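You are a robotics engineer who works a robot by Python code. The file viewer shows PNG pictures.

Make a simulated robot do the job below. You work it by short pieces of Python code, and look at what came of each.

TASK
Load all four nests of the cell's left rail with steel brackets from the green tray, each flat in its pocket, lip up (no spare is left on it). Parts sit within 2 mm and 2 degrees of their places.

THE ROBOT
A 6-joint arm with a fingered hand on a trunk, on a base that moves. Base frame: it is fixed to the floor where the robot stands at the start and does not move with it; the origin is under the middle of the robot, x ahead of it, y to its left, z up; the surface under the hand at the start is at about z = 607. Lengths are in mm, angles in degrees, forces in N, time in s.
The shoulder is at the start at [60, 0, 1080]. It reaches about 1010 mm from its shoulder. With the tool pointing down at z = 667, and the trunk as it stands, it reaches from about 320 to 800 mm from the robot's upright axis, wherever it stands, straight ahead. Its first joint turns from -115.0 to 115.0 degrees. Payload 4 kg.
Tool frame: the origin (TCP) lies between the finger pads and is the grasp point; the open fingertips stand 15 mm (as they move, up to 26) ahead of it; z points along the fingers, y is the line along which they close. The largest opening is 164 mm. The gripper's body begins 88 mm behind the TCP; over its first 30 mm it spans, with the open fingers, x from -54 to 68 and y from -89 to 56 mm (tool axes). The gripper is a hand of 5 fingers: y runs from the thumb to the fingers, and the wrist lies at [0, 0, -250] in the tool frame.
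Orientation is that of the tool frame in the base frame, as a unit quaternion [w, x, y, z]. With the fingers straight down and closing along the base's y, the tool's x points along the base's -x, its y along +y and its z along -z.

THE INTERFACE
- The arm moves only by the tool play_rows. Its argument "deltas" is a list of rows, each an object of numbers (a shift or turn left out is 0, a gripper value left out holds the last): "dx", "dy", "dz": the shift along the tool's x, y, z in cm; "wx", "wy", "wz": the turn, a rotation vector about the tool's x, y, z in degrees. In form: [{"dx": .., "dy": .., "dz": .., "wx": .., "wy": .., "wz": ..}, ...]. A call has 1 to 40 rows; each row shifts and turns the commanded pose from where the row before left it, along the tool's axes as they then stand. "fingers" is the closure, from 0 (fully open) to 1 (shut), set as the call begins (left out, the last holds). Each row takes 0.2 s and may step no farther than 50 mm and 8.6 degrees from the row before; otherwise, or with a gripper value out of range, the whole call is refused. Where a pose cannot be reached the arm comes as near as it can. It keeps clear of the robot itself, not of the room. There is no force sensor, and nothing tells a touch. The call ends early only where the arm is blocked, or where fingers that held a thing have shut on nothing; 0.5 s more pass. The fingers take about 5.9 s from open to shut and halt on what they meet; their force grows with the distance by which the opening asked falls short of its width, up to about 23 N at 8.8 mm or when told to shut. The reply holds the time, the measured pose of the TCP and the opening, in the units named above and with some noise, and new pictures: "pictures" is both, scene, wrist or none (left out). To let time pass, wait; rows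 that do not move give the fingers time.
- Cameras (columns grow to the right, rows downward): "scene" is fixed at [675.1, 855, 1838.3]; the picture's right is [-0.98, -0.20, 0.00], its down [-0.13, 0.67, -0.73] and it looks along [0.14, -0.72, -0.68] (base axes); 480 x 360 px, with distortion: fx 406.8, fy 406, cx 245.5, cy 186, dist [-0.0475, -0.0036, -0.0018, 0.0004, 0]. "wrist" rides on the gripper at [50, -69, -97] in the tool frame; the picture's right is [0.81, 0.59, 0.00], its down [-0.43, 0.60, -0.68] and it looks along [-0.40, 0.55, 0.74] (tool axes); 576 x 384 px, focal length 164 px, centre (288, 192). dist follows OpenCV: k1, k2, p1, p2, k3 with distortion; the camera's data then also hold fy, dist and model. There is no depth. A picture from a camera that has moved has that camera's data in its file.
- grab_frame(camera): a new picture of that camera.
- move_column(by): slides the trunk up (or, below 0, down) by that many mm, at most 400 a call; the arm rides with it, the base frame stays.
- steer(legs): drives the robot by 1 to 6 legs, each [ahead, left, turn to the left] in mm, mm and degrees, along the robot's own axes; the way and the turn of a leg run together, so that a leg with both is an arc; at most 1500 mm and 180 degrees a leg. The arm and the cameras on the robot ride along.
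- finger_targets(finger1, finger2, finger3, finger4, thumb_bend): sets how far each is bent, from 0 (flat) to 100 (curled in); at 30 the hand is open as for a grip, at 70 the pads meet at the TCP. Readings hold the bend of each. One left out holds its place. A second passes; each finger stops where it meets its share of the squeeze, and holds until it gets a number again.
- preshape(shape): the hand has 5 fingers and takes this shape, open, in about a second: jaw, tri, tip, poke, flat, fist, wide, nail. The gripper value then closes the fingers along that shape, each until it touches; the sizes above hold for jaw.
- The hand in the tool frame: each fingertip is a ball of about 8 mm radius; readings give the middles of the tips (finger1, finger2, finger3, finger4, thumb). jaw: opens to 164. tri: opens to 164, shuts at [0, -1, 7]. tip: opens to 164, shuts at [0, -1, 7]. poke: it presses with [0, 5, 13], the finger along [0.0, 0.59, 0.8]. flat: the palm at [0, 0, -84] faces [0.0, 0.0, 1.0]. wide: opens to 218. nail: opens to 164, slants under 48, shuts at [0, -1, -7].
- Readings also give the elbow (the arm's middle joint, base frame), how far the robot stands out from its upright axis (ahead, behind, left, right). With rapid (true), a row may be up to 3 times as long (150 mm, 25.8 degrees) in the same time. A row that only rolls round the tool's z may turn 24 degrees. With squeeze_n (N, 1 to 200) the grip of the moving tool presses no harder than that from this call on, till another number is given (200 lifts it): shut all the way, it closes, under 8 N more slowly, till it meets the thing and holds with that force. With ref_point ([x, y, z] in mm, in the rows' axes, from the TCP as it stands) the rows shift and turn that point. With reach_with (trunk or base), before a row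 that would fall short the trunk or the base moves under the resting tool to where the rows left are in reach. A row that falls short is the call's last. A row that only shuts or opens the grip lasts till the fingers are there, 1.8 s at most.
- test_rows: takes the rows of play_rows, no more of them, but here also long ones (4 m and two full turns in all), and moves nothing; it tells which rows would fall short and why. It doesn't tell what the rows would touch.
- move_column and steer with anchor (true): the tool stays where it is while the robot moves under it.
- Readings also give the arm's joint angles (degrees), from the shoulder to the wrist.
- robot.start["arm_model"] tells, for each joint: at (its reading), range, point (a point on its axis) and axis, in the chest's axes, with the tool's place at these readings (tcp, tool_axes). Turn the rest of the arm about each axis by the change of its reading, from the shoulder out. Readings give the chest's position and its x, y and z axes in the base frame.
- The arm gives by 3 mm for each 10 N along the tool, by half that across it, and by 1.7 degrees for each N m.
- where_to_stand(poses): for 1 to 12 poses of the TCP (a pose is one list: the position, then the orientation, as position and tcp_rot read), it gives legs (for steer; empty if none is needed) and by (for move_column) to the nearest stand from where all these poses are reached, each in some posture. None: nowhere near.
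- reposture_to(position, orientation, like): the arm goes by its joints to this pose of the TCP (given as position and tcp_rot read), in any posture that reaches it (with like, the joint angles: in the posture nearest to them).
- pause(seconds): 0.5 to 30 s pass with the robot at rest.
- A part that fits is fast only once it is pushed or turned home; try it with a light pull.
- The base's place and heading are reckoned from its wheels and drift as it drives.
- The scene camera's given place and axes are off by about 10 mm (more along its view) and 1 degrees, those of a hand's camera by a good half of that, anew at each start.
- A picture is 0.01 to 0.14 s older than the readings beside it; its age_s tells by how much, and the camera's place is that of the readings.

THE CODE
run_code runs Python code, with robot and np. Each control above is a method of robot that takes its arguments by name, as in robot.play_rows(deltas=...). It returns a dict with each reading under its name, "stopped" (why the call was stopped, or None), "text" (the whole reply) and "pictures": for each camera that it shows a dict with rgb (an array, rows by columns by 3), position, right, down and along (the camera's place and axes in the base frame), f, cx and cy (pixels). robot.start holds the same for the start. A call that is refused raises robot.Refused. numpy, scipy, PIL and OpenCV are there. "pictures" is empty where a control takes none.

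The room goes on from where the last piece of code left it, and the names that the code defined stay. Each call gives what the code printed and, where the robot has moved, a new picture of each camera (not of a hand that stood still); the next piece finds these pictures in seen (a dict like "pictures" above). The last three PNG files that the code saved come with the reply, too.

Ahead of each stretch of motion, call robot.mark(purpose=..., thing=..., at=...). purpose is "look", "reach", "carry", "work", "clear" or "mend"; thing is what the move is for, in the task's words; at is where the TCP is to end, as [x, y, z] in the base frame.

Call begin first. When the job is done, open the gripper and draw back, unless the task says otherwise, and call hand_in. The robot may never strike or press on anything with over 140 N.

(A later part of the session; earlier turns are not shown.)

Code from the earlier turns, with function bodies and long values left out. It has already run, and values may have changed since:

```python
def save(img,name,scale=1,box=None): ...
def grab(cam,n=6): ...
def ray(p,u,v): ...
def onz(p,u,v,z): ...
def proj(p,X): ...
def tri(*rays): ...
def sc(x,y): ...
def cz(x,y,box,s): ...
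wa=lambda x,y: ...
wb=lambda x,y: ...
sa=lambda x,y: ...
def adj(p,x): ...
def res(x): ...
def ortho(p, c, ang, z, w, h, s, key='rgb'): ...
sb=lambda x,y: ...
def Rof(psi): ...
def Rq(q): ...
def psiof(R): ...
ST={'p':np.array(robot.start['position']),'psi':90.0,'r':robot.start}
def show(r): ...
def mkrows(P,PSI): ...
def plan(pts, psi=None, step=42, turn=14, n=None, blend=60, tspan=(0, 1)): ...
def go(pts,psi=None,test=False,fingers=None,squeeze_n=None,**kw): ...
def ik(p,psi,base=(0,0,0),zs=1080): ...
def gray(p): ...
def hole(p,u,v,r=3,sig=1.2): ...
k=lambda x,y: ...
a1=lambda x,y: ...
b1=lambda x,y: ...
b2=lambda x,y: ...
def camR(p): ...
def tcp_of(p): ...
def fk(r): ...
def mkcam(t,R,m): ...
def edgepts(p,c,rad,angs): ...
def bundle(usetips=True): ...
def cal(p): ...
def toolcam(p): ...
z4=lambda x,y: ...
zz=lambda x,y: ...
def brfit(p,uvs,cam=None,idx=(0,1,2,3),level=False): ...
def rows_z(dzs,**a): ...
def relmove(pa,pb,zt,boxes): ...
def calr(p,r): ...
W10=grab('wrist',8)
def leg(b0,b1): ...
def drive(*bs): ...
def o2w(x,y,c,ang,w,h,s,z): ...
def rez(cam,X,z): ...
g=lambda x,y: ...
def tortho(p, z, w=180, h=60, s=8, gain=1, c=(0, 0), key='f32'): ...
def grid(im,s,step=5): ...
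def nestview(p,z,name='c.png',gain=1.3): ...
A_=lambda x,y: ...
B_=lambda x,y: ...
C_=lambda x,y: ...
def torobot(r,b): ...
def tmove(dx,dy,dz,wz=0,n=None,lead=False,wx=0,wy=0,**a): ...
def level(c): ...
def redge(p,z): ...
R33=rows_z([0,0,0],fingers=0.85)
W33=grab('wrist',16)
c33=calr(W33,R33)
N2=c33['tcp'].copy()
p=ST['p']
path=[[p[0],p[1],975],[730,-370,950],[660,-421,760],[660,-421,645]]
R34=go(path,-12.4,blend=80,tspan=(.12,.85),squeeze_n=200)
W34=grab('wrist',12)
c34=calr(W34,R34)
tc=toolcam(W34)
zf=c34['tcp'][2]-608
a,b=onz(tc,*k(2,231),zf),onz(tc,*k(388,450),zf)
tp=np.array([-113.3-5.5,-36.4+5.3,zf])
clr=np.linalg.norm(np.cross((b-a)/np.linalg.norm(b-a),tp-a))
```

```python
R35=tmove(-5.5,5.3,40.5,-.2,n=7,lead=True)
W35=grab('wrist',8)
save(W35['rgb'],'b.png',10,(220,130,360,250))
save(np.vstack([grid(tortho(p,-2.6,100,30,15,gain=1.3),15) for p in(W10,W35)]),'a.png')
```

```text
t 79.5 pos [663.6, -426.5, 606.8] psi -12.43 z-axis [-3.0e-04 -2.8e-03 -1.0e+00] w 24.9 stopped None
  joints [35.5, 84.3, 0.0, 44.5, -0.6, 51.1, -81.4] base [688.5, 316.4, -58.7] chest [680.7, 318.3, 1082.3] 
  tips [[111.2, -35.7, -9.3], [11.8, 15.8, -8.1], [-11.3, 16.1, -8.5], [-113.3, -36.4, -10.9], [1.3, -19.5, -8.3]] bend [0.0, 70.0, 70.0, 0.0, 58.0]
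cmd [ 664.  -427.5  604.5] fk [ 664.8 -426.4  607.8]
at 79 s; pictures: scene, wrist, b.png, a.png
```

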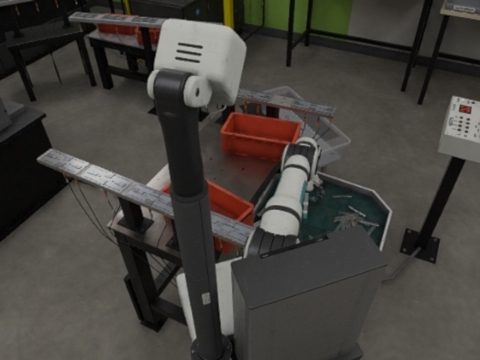

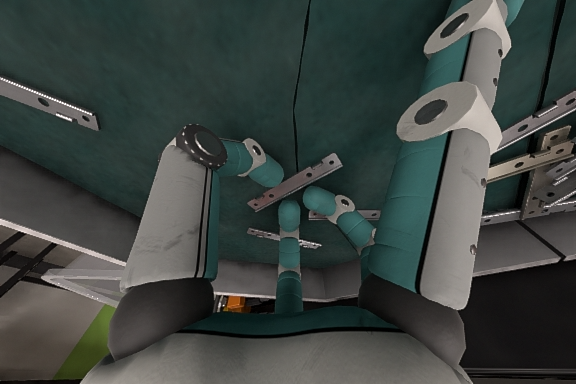

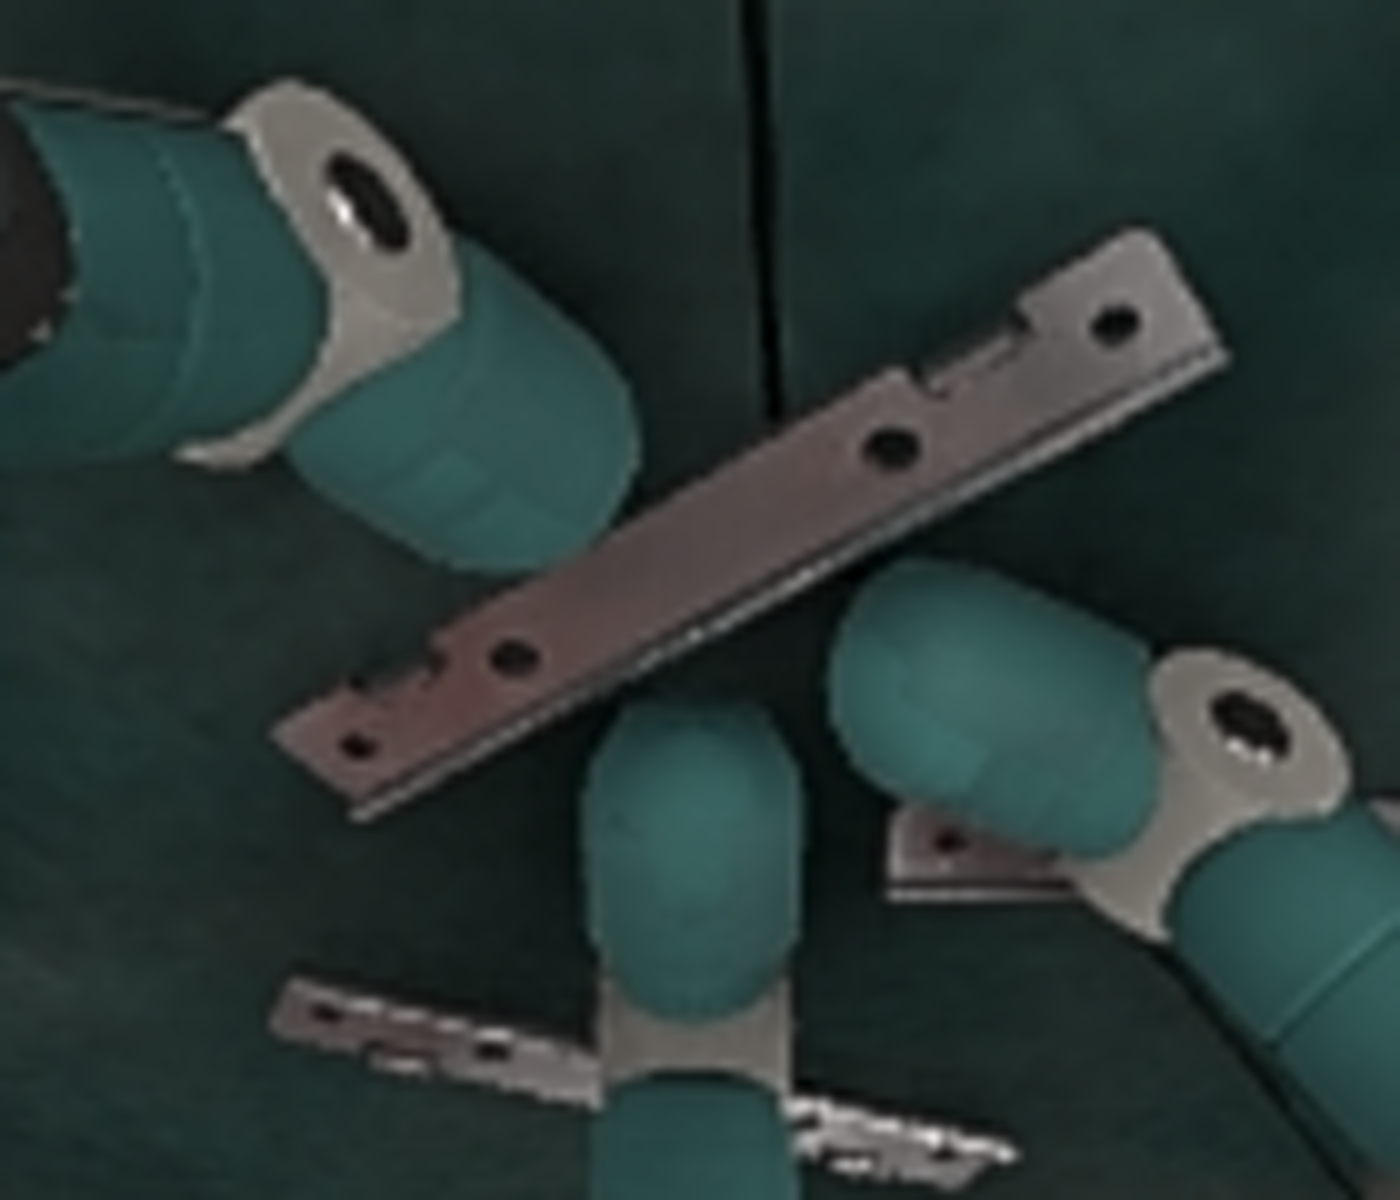

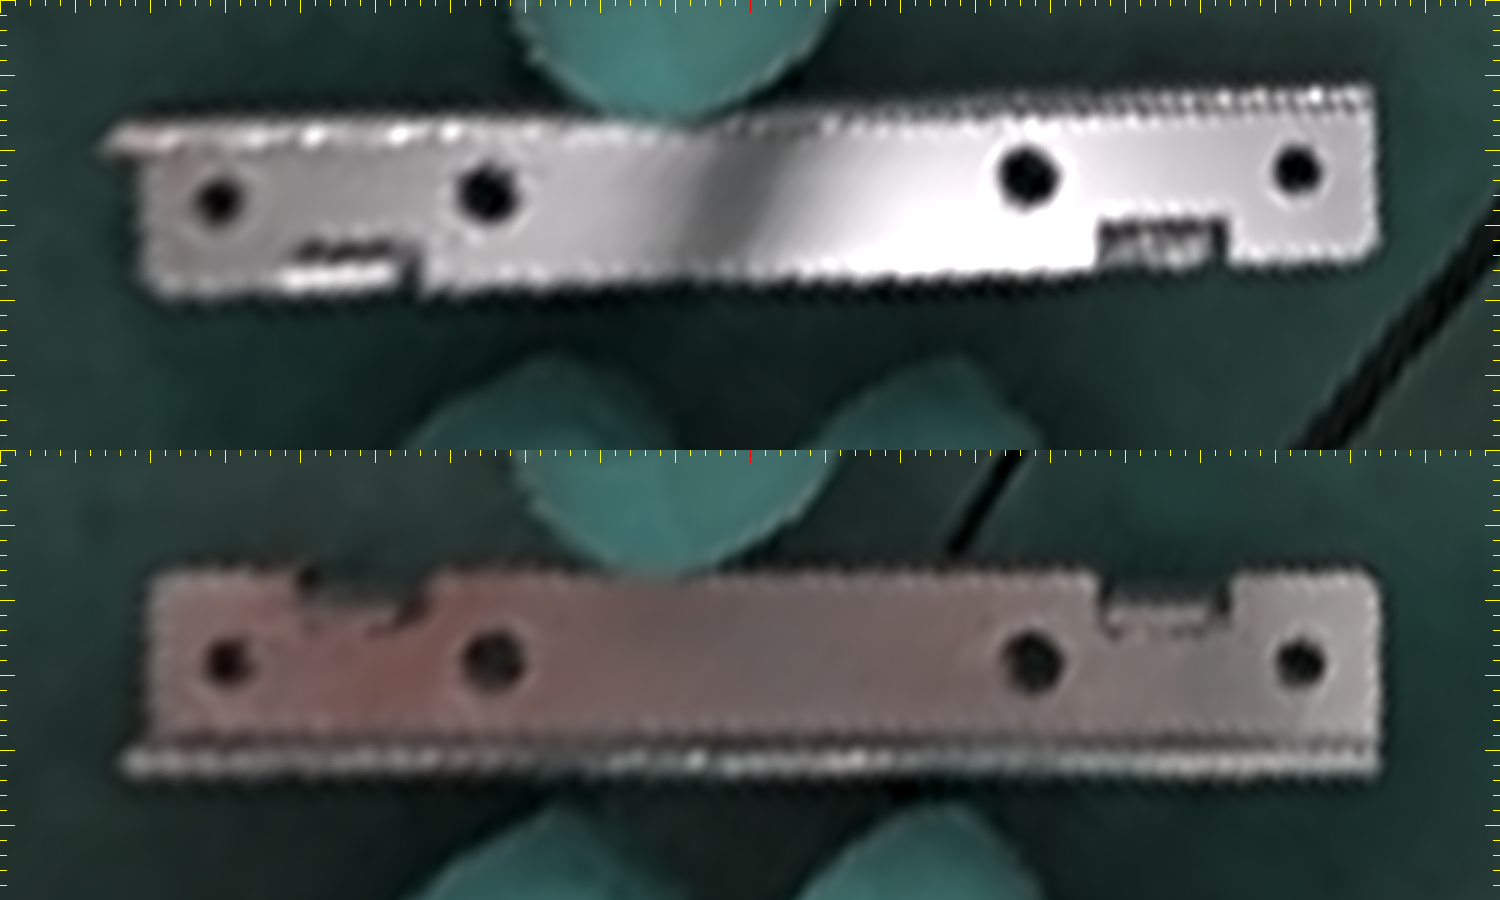

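```python
R36=rows_z([-.5,0,0,0,0,0],fingers=0.96,squeeze_n=5)
W36=grab('wrist',4)
if 10.5<R36['grip_width']<15:
    robot.mark(purpose='carry',thing='third steel bracket to the third nest of the left rail',at=[1343,-90,906])
    R37=rows_z([2,3,4,6,8,8])
W37=grab('wrist',8)
save(W37['rgb'],'b.png',2.5)
save(np.vstack([grid(tortho(p,-1.5,100,30,15,gain=1.3),15) for p in(W36,W37)]),'a.png')
```

```text
t 81.4 pos [663.2, -426.9, 607.1] psi -12.43 z-axis [-0.0075 -0.0035 -1.    ] w 11.3 stopped None
  joints [35.4, 84.5, 0.0, 44.1, -1.1, 51.4, -80.8] base [688.5, 316.4, -58.8] chest [680.6, 318.5, 1082.3] 
  tips [[108.0, -35.2, -5.5], [7.8, 10.9, -8.5], [-6.8, 10.9, -8.1], [-106.7, -33.9, -4.9], [0.3, -13.3, -7.5]] bend [10.0, 73.0, 73.0, 11.0, 62.0]
t 83.1 pos [664.4, -427.1, 634.1] psi -12.34 z-axis [-3.0e-04 -2.8e-03 -1.0e+00] w 11.2 stopped None
  joints [35.5, 80.1, 0.0, 48.4, -0.7, 51.5, -81.2] base [688.5, 316.3, -58.8] chest [680.7, 317.9, 1082.2] 
  tips [[102.7, -32.7, -1.6], [7.8, 10.9, -8.5], [-7.7, 10.4, -8.3], [-100.9, -33.1, -1.0], [0.7, -13.7, -7.2]] bend [15.0, 73.0, 73.0, 16.0, 61.0]
at 83 s; pictures: scene, wrist, b.png, a.png
```

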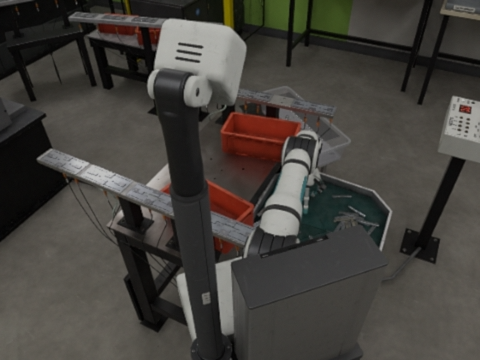

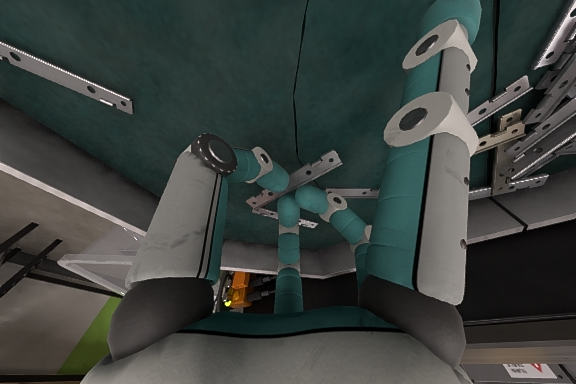

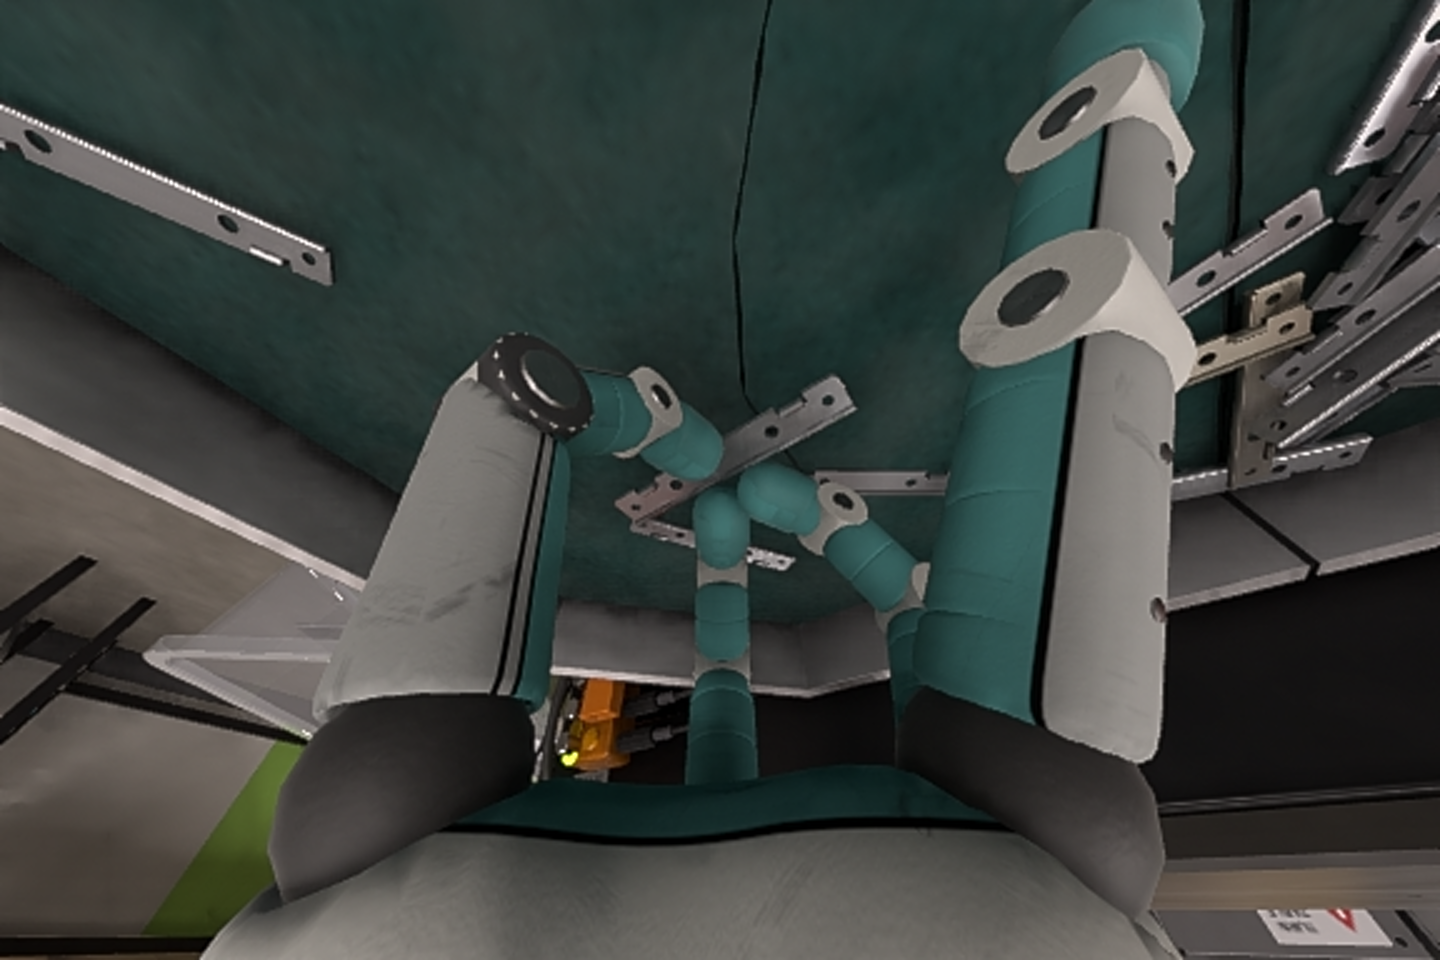

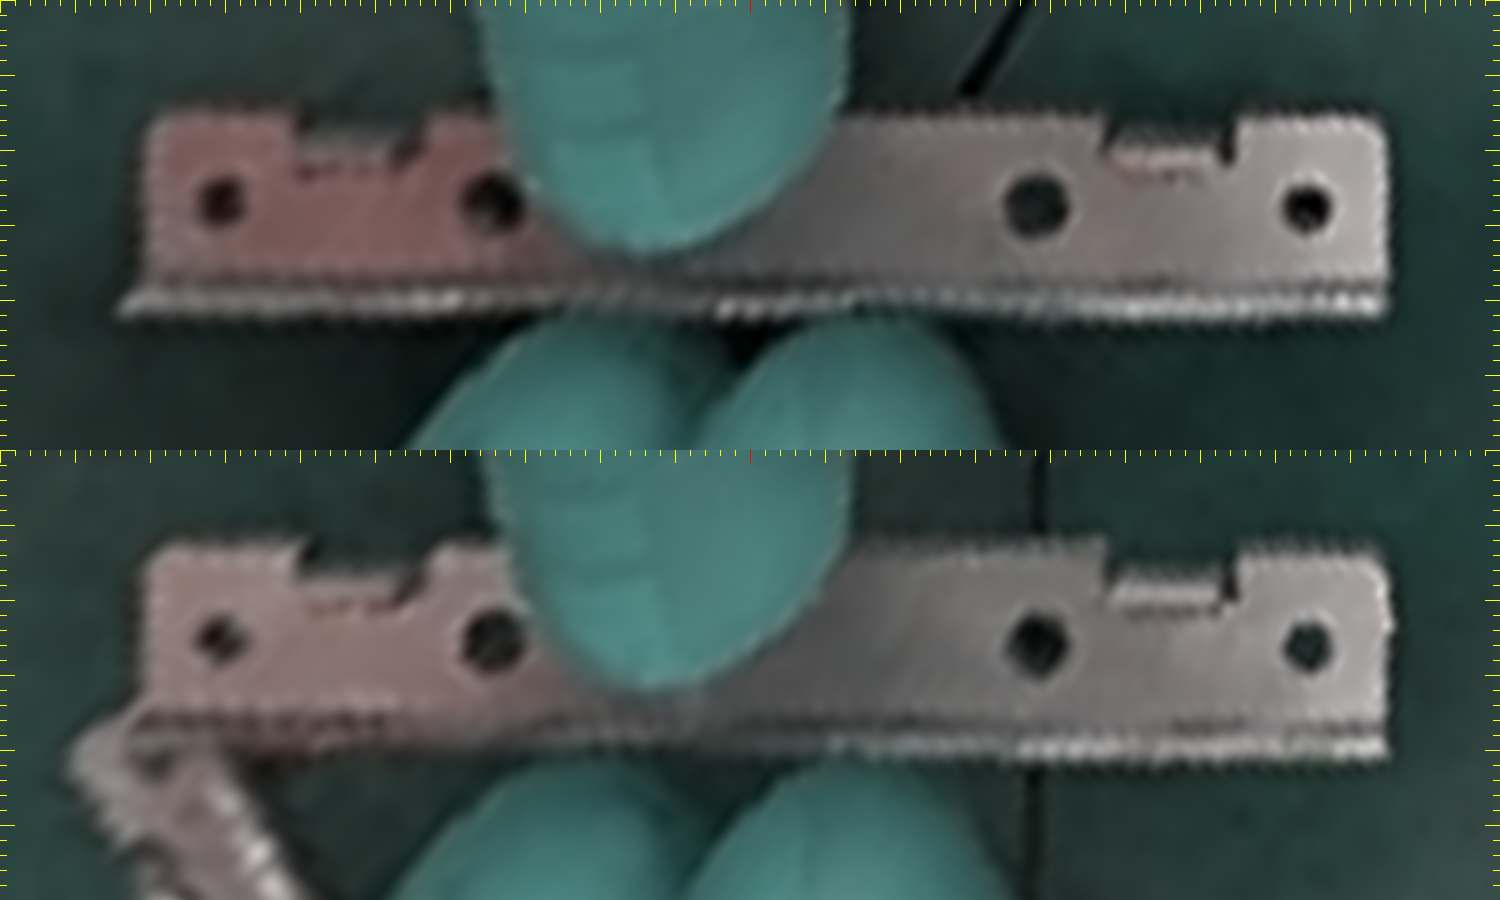

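```python
c37=calr(W37,R37);c35=calr(W35,R35)
R38=robot.finger_targets(finger1=0,finger4=0);show(R38)
ST['p']=c37['tcp'].copy();p=ST['p']
path=[[p[0]+15,p[1]+12,945],[1343,-90,945]]
P,PSI=plan(path,-106.3,blend=130,tspan=(.15,.95));tr=robot.test_rows(deltas=mkrows(P,PSI))['text'];print(tr)
if tr.startswith('every'):
    R39=go(path,-106.3,blend=130,tspan=(.15,.95))
    W39=grab('wrist',12);c39=calr(W39,R39);print(c39['tcp'],psiof(c39['R']),level(c39))
    save(grid(tortho(W39,c39['tcp'][2]-906.7,190,110,8),8),'c.png')
    save(grid(tortho(W39,-2.4,100,30,15),15),'a.png')
```

```text
t 84.0 pos [664.4, -427.0, 633.8] psi -12.34 z-axis [-3.0e-04 -2.8e-03 -1.0e+00] w 88.5 stopped None
  joints [35.5, 80.1, 0.0, 48.3, -0.7, 51.5, -81.2] base [688.5, 316.4, -58.8] chest [680.6, 317.9, 1082.2] 
  tips [[102.4, -32.6, -1.2], [7.8, 10.9, -8.5], [-7.8, 11.3, -7.2], [-96.1, -30.9, 1.8], [0.7, -13.7, -7.2]] bend [15.0, 73.0, 73.0, 19.0, 61.0]
every row is in reach
fingertips at the last pose, as now bent (base frame): [[1450.0, -88.0, 946.0], [1348.0, -104.0, 953.0], [1332.0, -99.0, 953.0], [1260.0, -34.0, 943.0], [1347.0, -77.0, 952.0]]
t 89.6 pos [1341.0, -90.0, 946.1] psi -106.21 z-axis [-3.e-04 -2.e-03 -1.e+00] w 88.4 stopped None
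  joints [-28.9, 58.0, 0.0, 44.1, -0.2, 78.4, 76.6] base [688.5, 316.4, -58.8] chest [682.1, 319.5, 1081.2] 
  tips [[102.4, -32.6, -1.2], [7.8, 10.9, -8.5], [-7.8, 11.3, -7.2], [-96.4, -31.4, 3.1], [0.7, -13.7, -7.2]] bend [15.0, 73.0, 73.0, 20.0, 61.0]
[1340.24091817  -89.25748366  945.19426011] -106.22530205417775 (np.float64(0.12069436952366942), np.float64(0.05185298774154462))
at 90 s; pictures: scene, wrist, c.png, a.png
```

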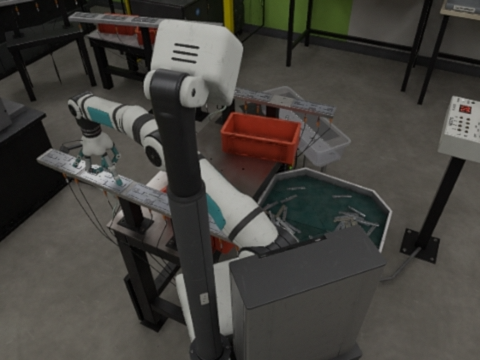

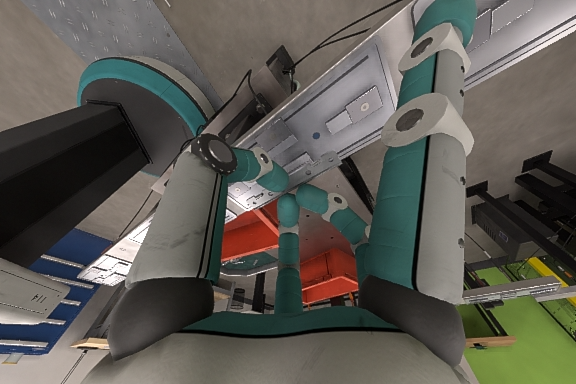

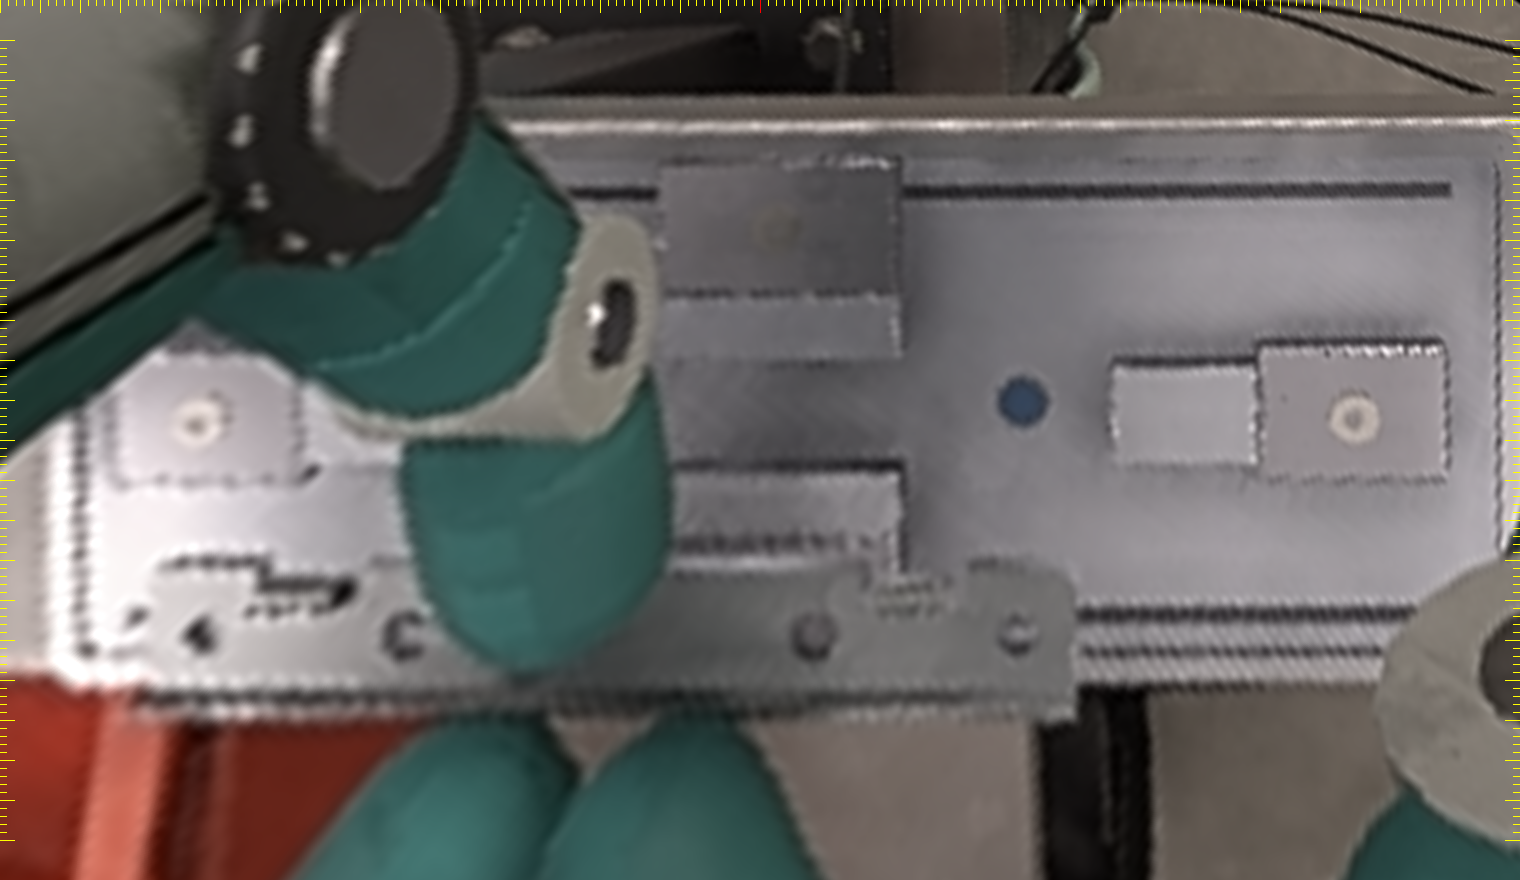

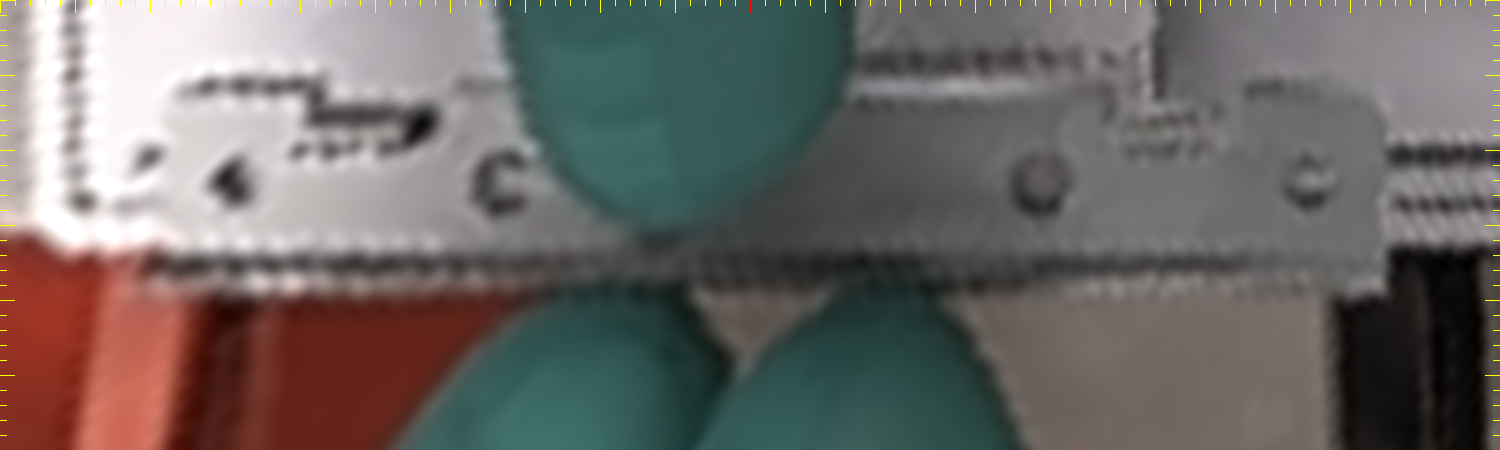

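```python
robot.mark(purpose='carry',thing='third steel bracket into the third nest of the left rail',at=[1341,-90,906])
R40=tmove(.8,.3,35.2,-.4,n=6,lead=True)
W40=grab('wrist',16);c40=calr(W40,R40);print(c40['tcp'],level(c40))
nestview(W40,4.3,gain=1.0)
```

```text
t 91.1 pos [1342.3, -90.3, 910.0] psi -106.21 z-axis [ 2.e-03 -3.e-04 -1.e+00] w 88.4 stopped None
  joints [-28.9, 59.7, 0.0, 45.9, -0.1, 74.8, 76.5] base [688.5, 316.4, -58.8] chest [682.0, 319.5, 1081.2] 
  tips [[102.4, -32.6, -1.2], [7.8, 10.9, -8.5], [-7.8, 11.3, -7.2], [-96.4, -31.4, 3.1], [0.7, -13.7, -7.2]] bend [15.0, 73.0, 73.0, 20.0, 61.0]
cmd [1343.7  -90.5  909.8] fk [1341.2  -89.4  910.8]
[1341.57902394  -89.70600498  910.77732222] (np.float64(0.03465737314246957), np.float64(-0.04378520859534596))
at 91 s; pictures: scene, wrist, c.png, a.png
```

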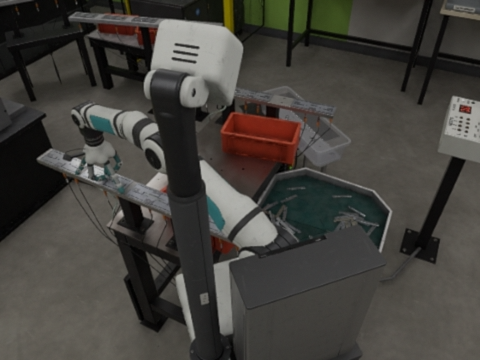

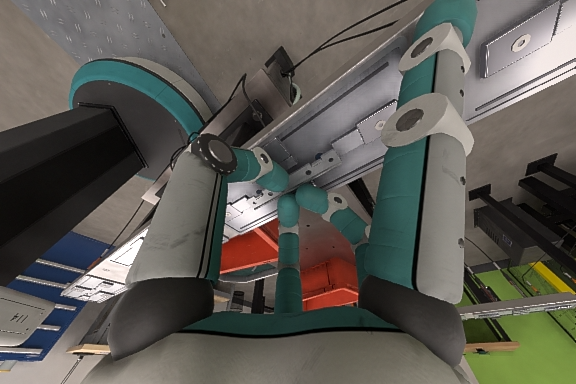

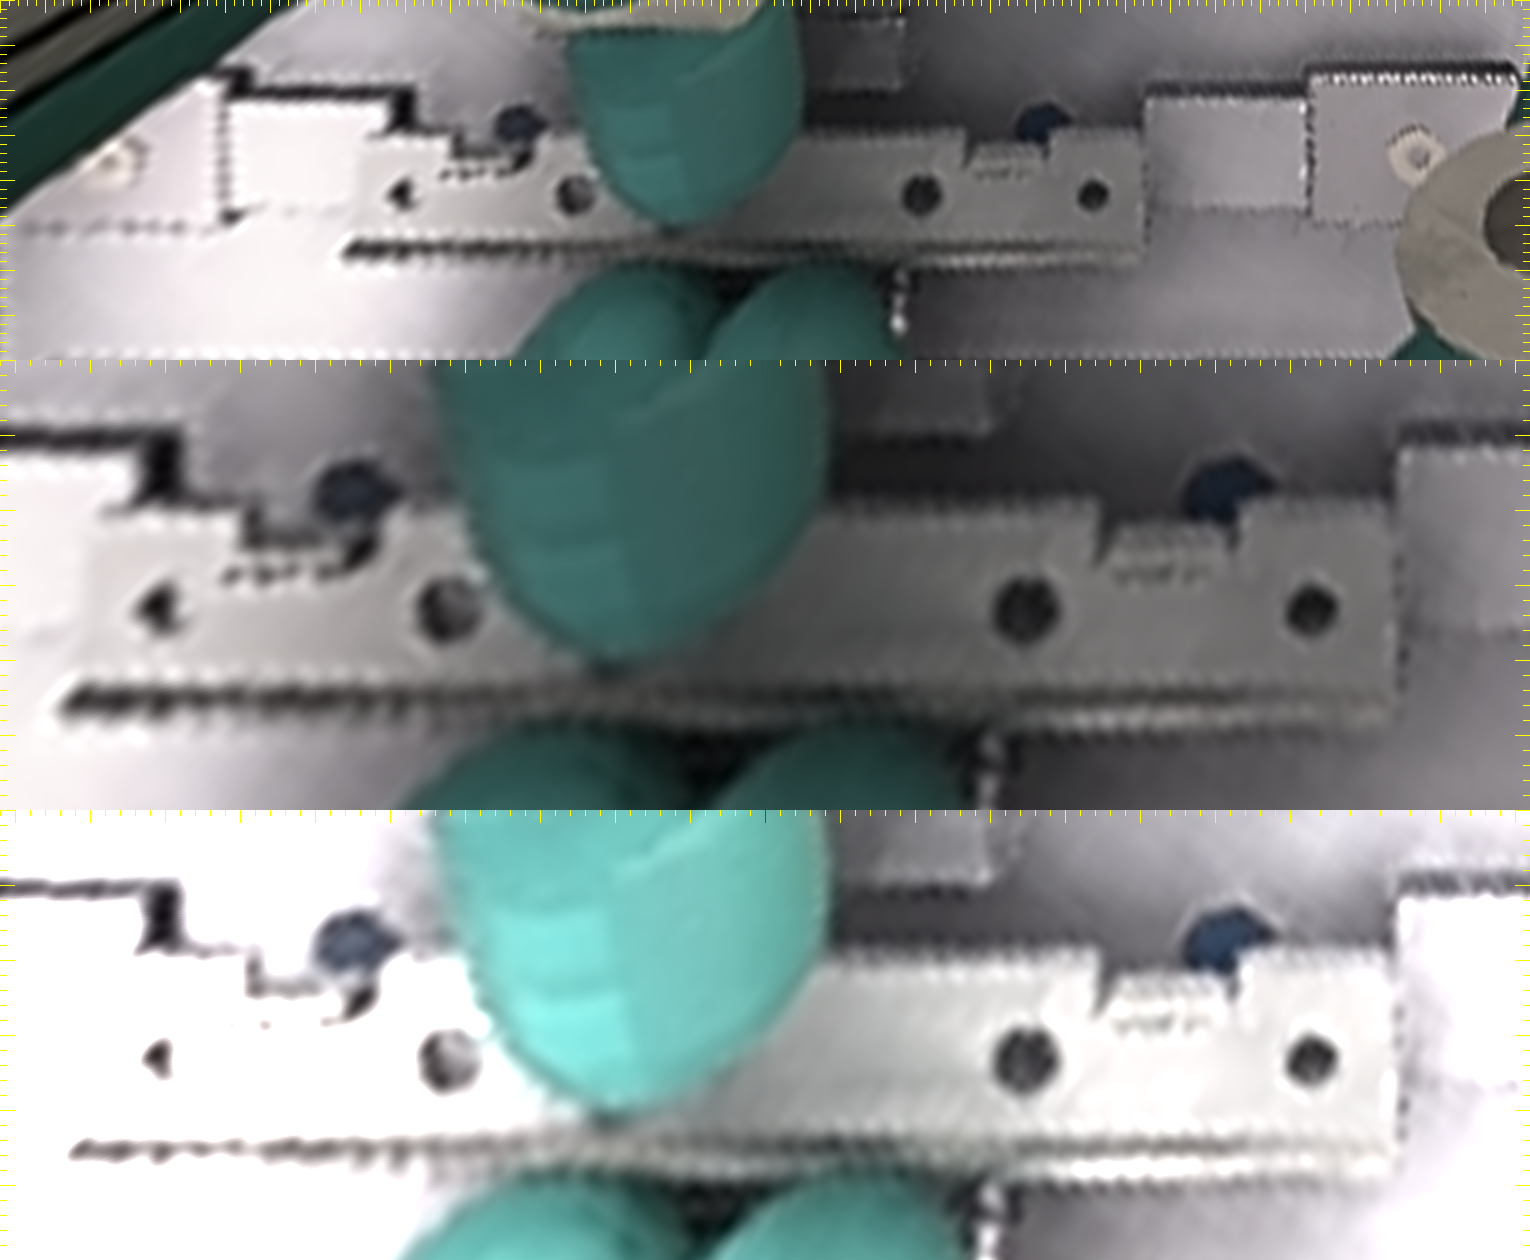

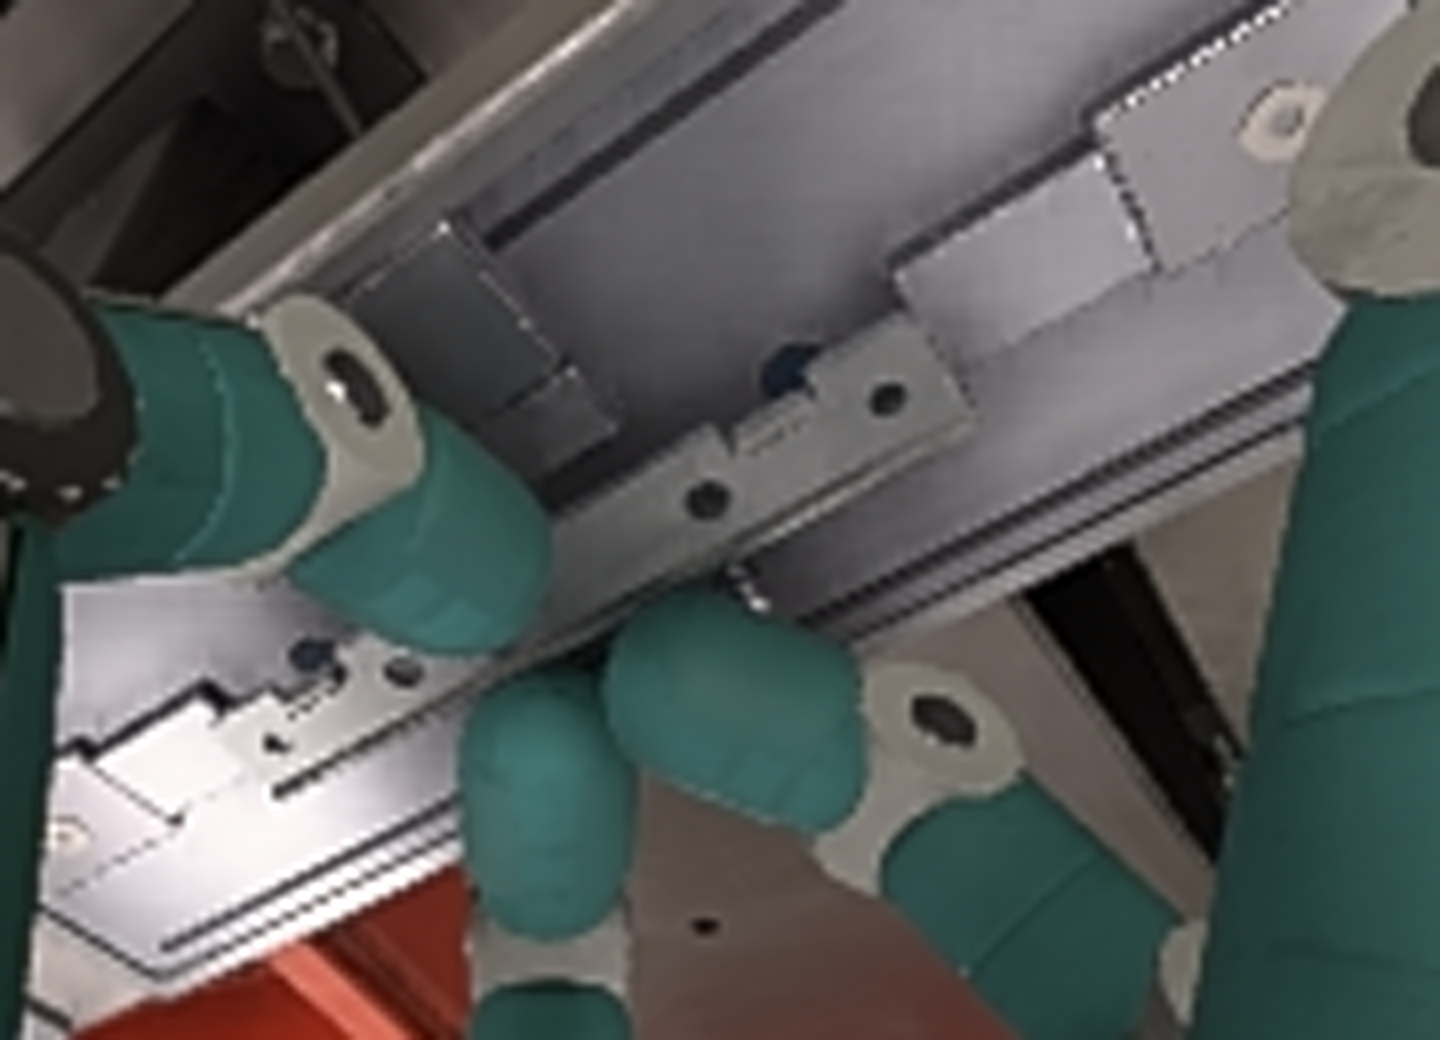

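```python
R41=tmove(-1.05,-.4,4.6,-.2,n=3,lead=True)
W41=grab('wrist',16)
nestview(W41,0.2,gain=1.0)
```

```text
t 92.2 pos [1341.0, -89.2, 906.4] psi -105.74 z-axis [-0.0037  0.0025 -1.    ] w 88.5 stopped None
  joints [-28.9, 60.0, 0.0, 46.0, 0.0, 74.7, 76.0] base [688.5, 316.4, -58.8] chest [682.0, 319.6, 1081.2] 
  tips [[102.4, -32.6, -1.2], [7.8, 10.9, -8.5], [-7.8, 11.3, -7.2], [-99.1, -34.0, -0.6], [0.7, -13.7, -7.2]] bend [15.0, 73.0, 73.0, 18.0, 61.0]
cmd [1342.8  -89.8  905.2] fk [1340.6  -88.4  906.4]
at 92 s; pictures: scene, wrist, c.png, a.png
```

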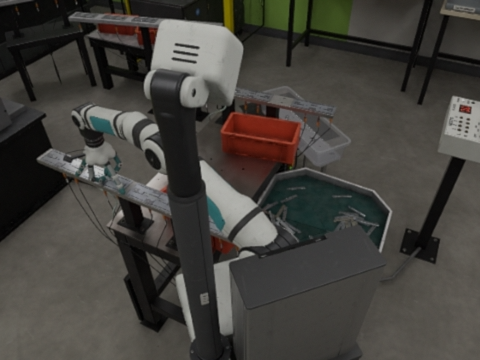

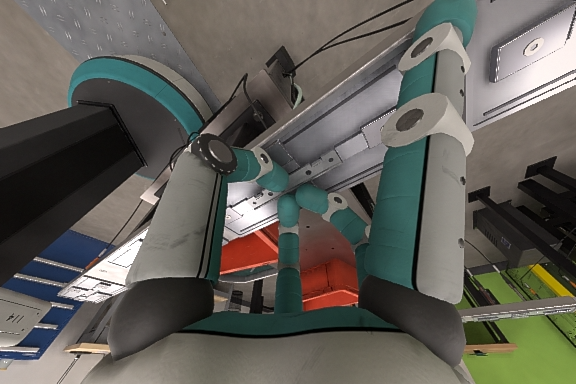

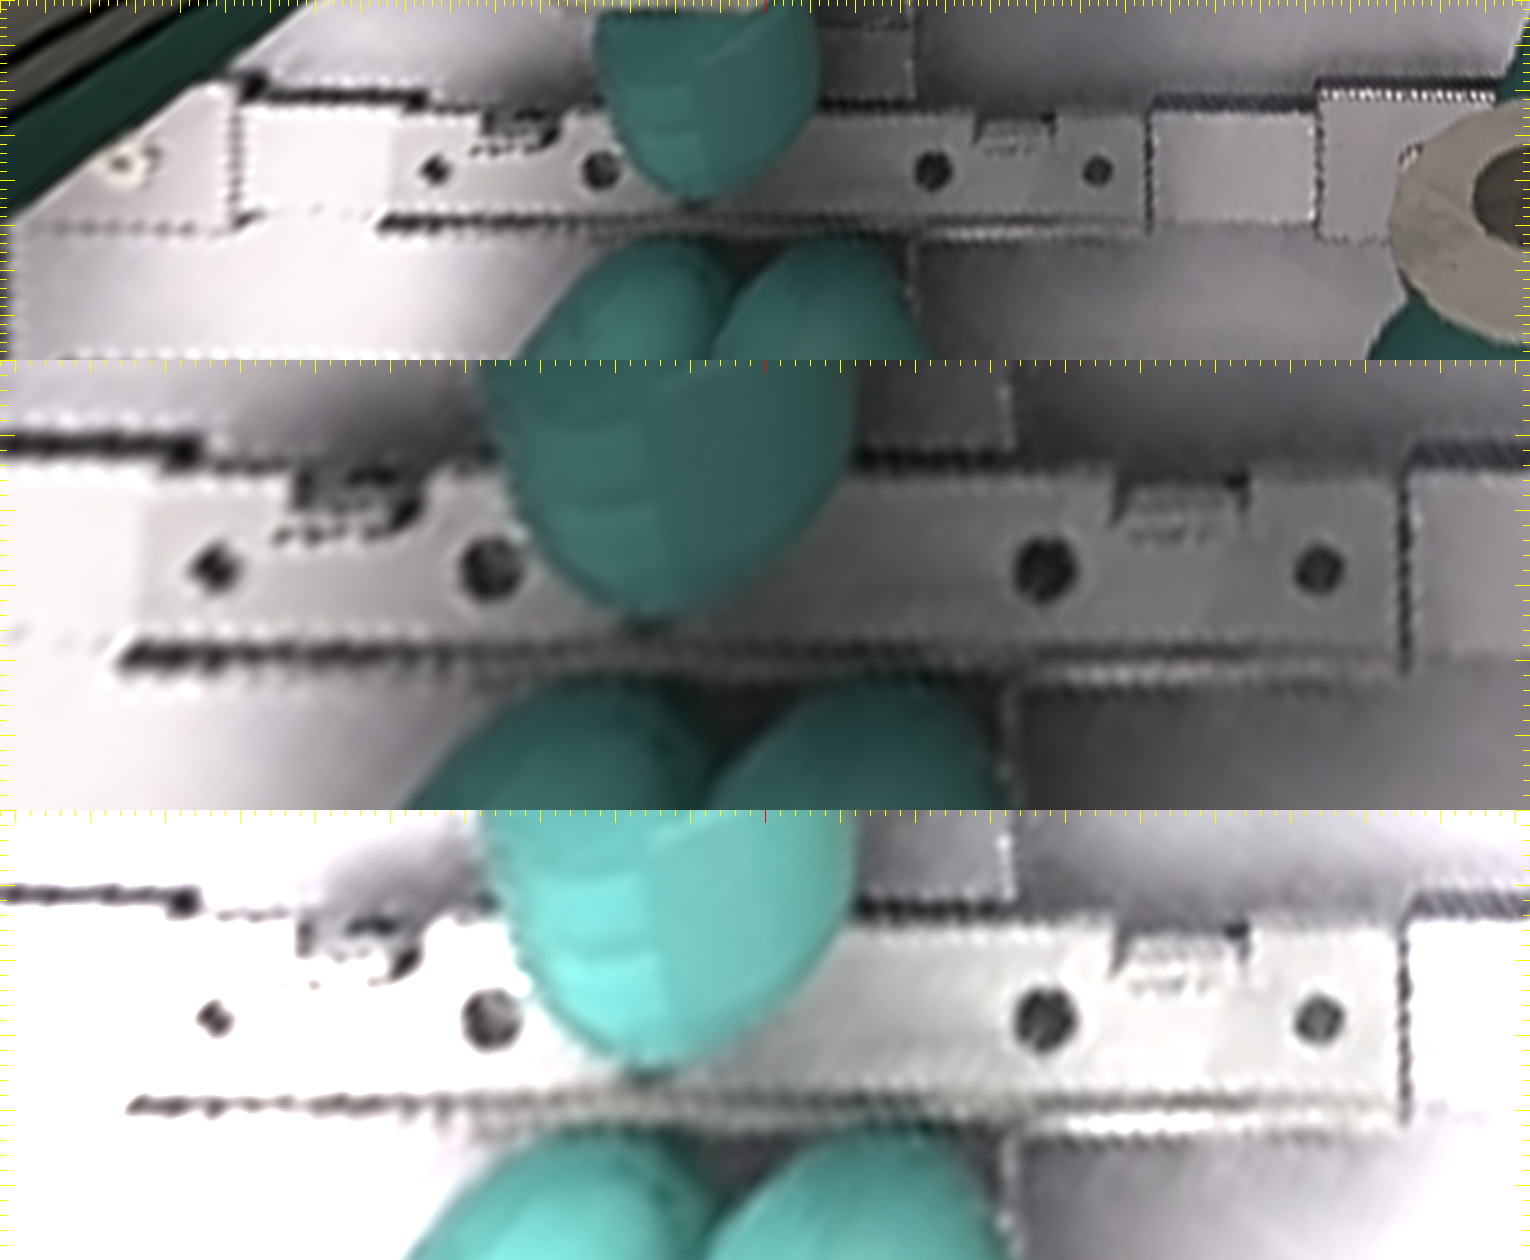

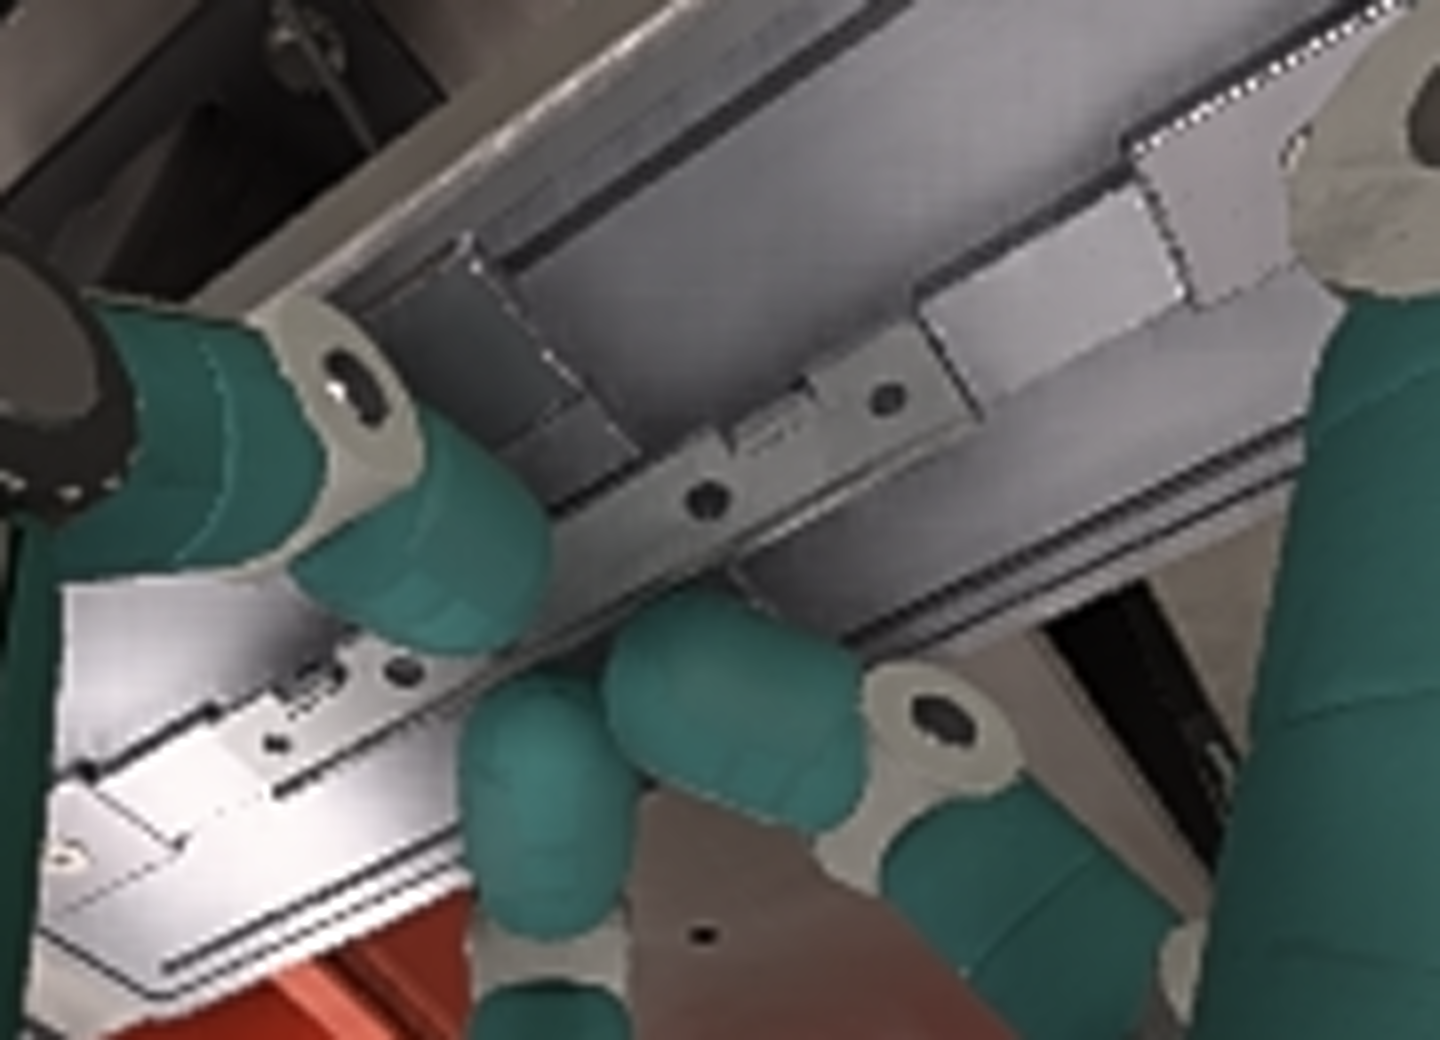

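```python
R42=tmove(-.05,.65,1.5,.15,n=2,lead=True)
W42=grab('wrist',16)
nestview(W42,-.5,gain=1.0)
```

```text
t 93.1 pos [1341.5, -89.6, 904.5] psi -105.74 z-axis [ 2.e-03 -3.e-04 -1.e+00] w 89.5 stopped None
  joints [-28.8, 59.8, 0.0, 46.4, 0.0, 74.1, 76.0] base [688.5, 316.4, -58.8] chest [681.6, 319.9, 1081.2] 
  tips [[101.5, -32.7, -2.2], [7.8, 10.9, -8.5], [-7.8, 11.3, -7.2], [-103.8, -32.5, -2.9], [0.5, -12.4, -7.7]] bend [14.0, 73.0, 73.0, 14.0, 61.0]
cmd [1342.6  -90.5  903.7] fk [1340.5  -89.6  906.5]
at 93 s; pictures: scene, wrist, c.png, a.png
```

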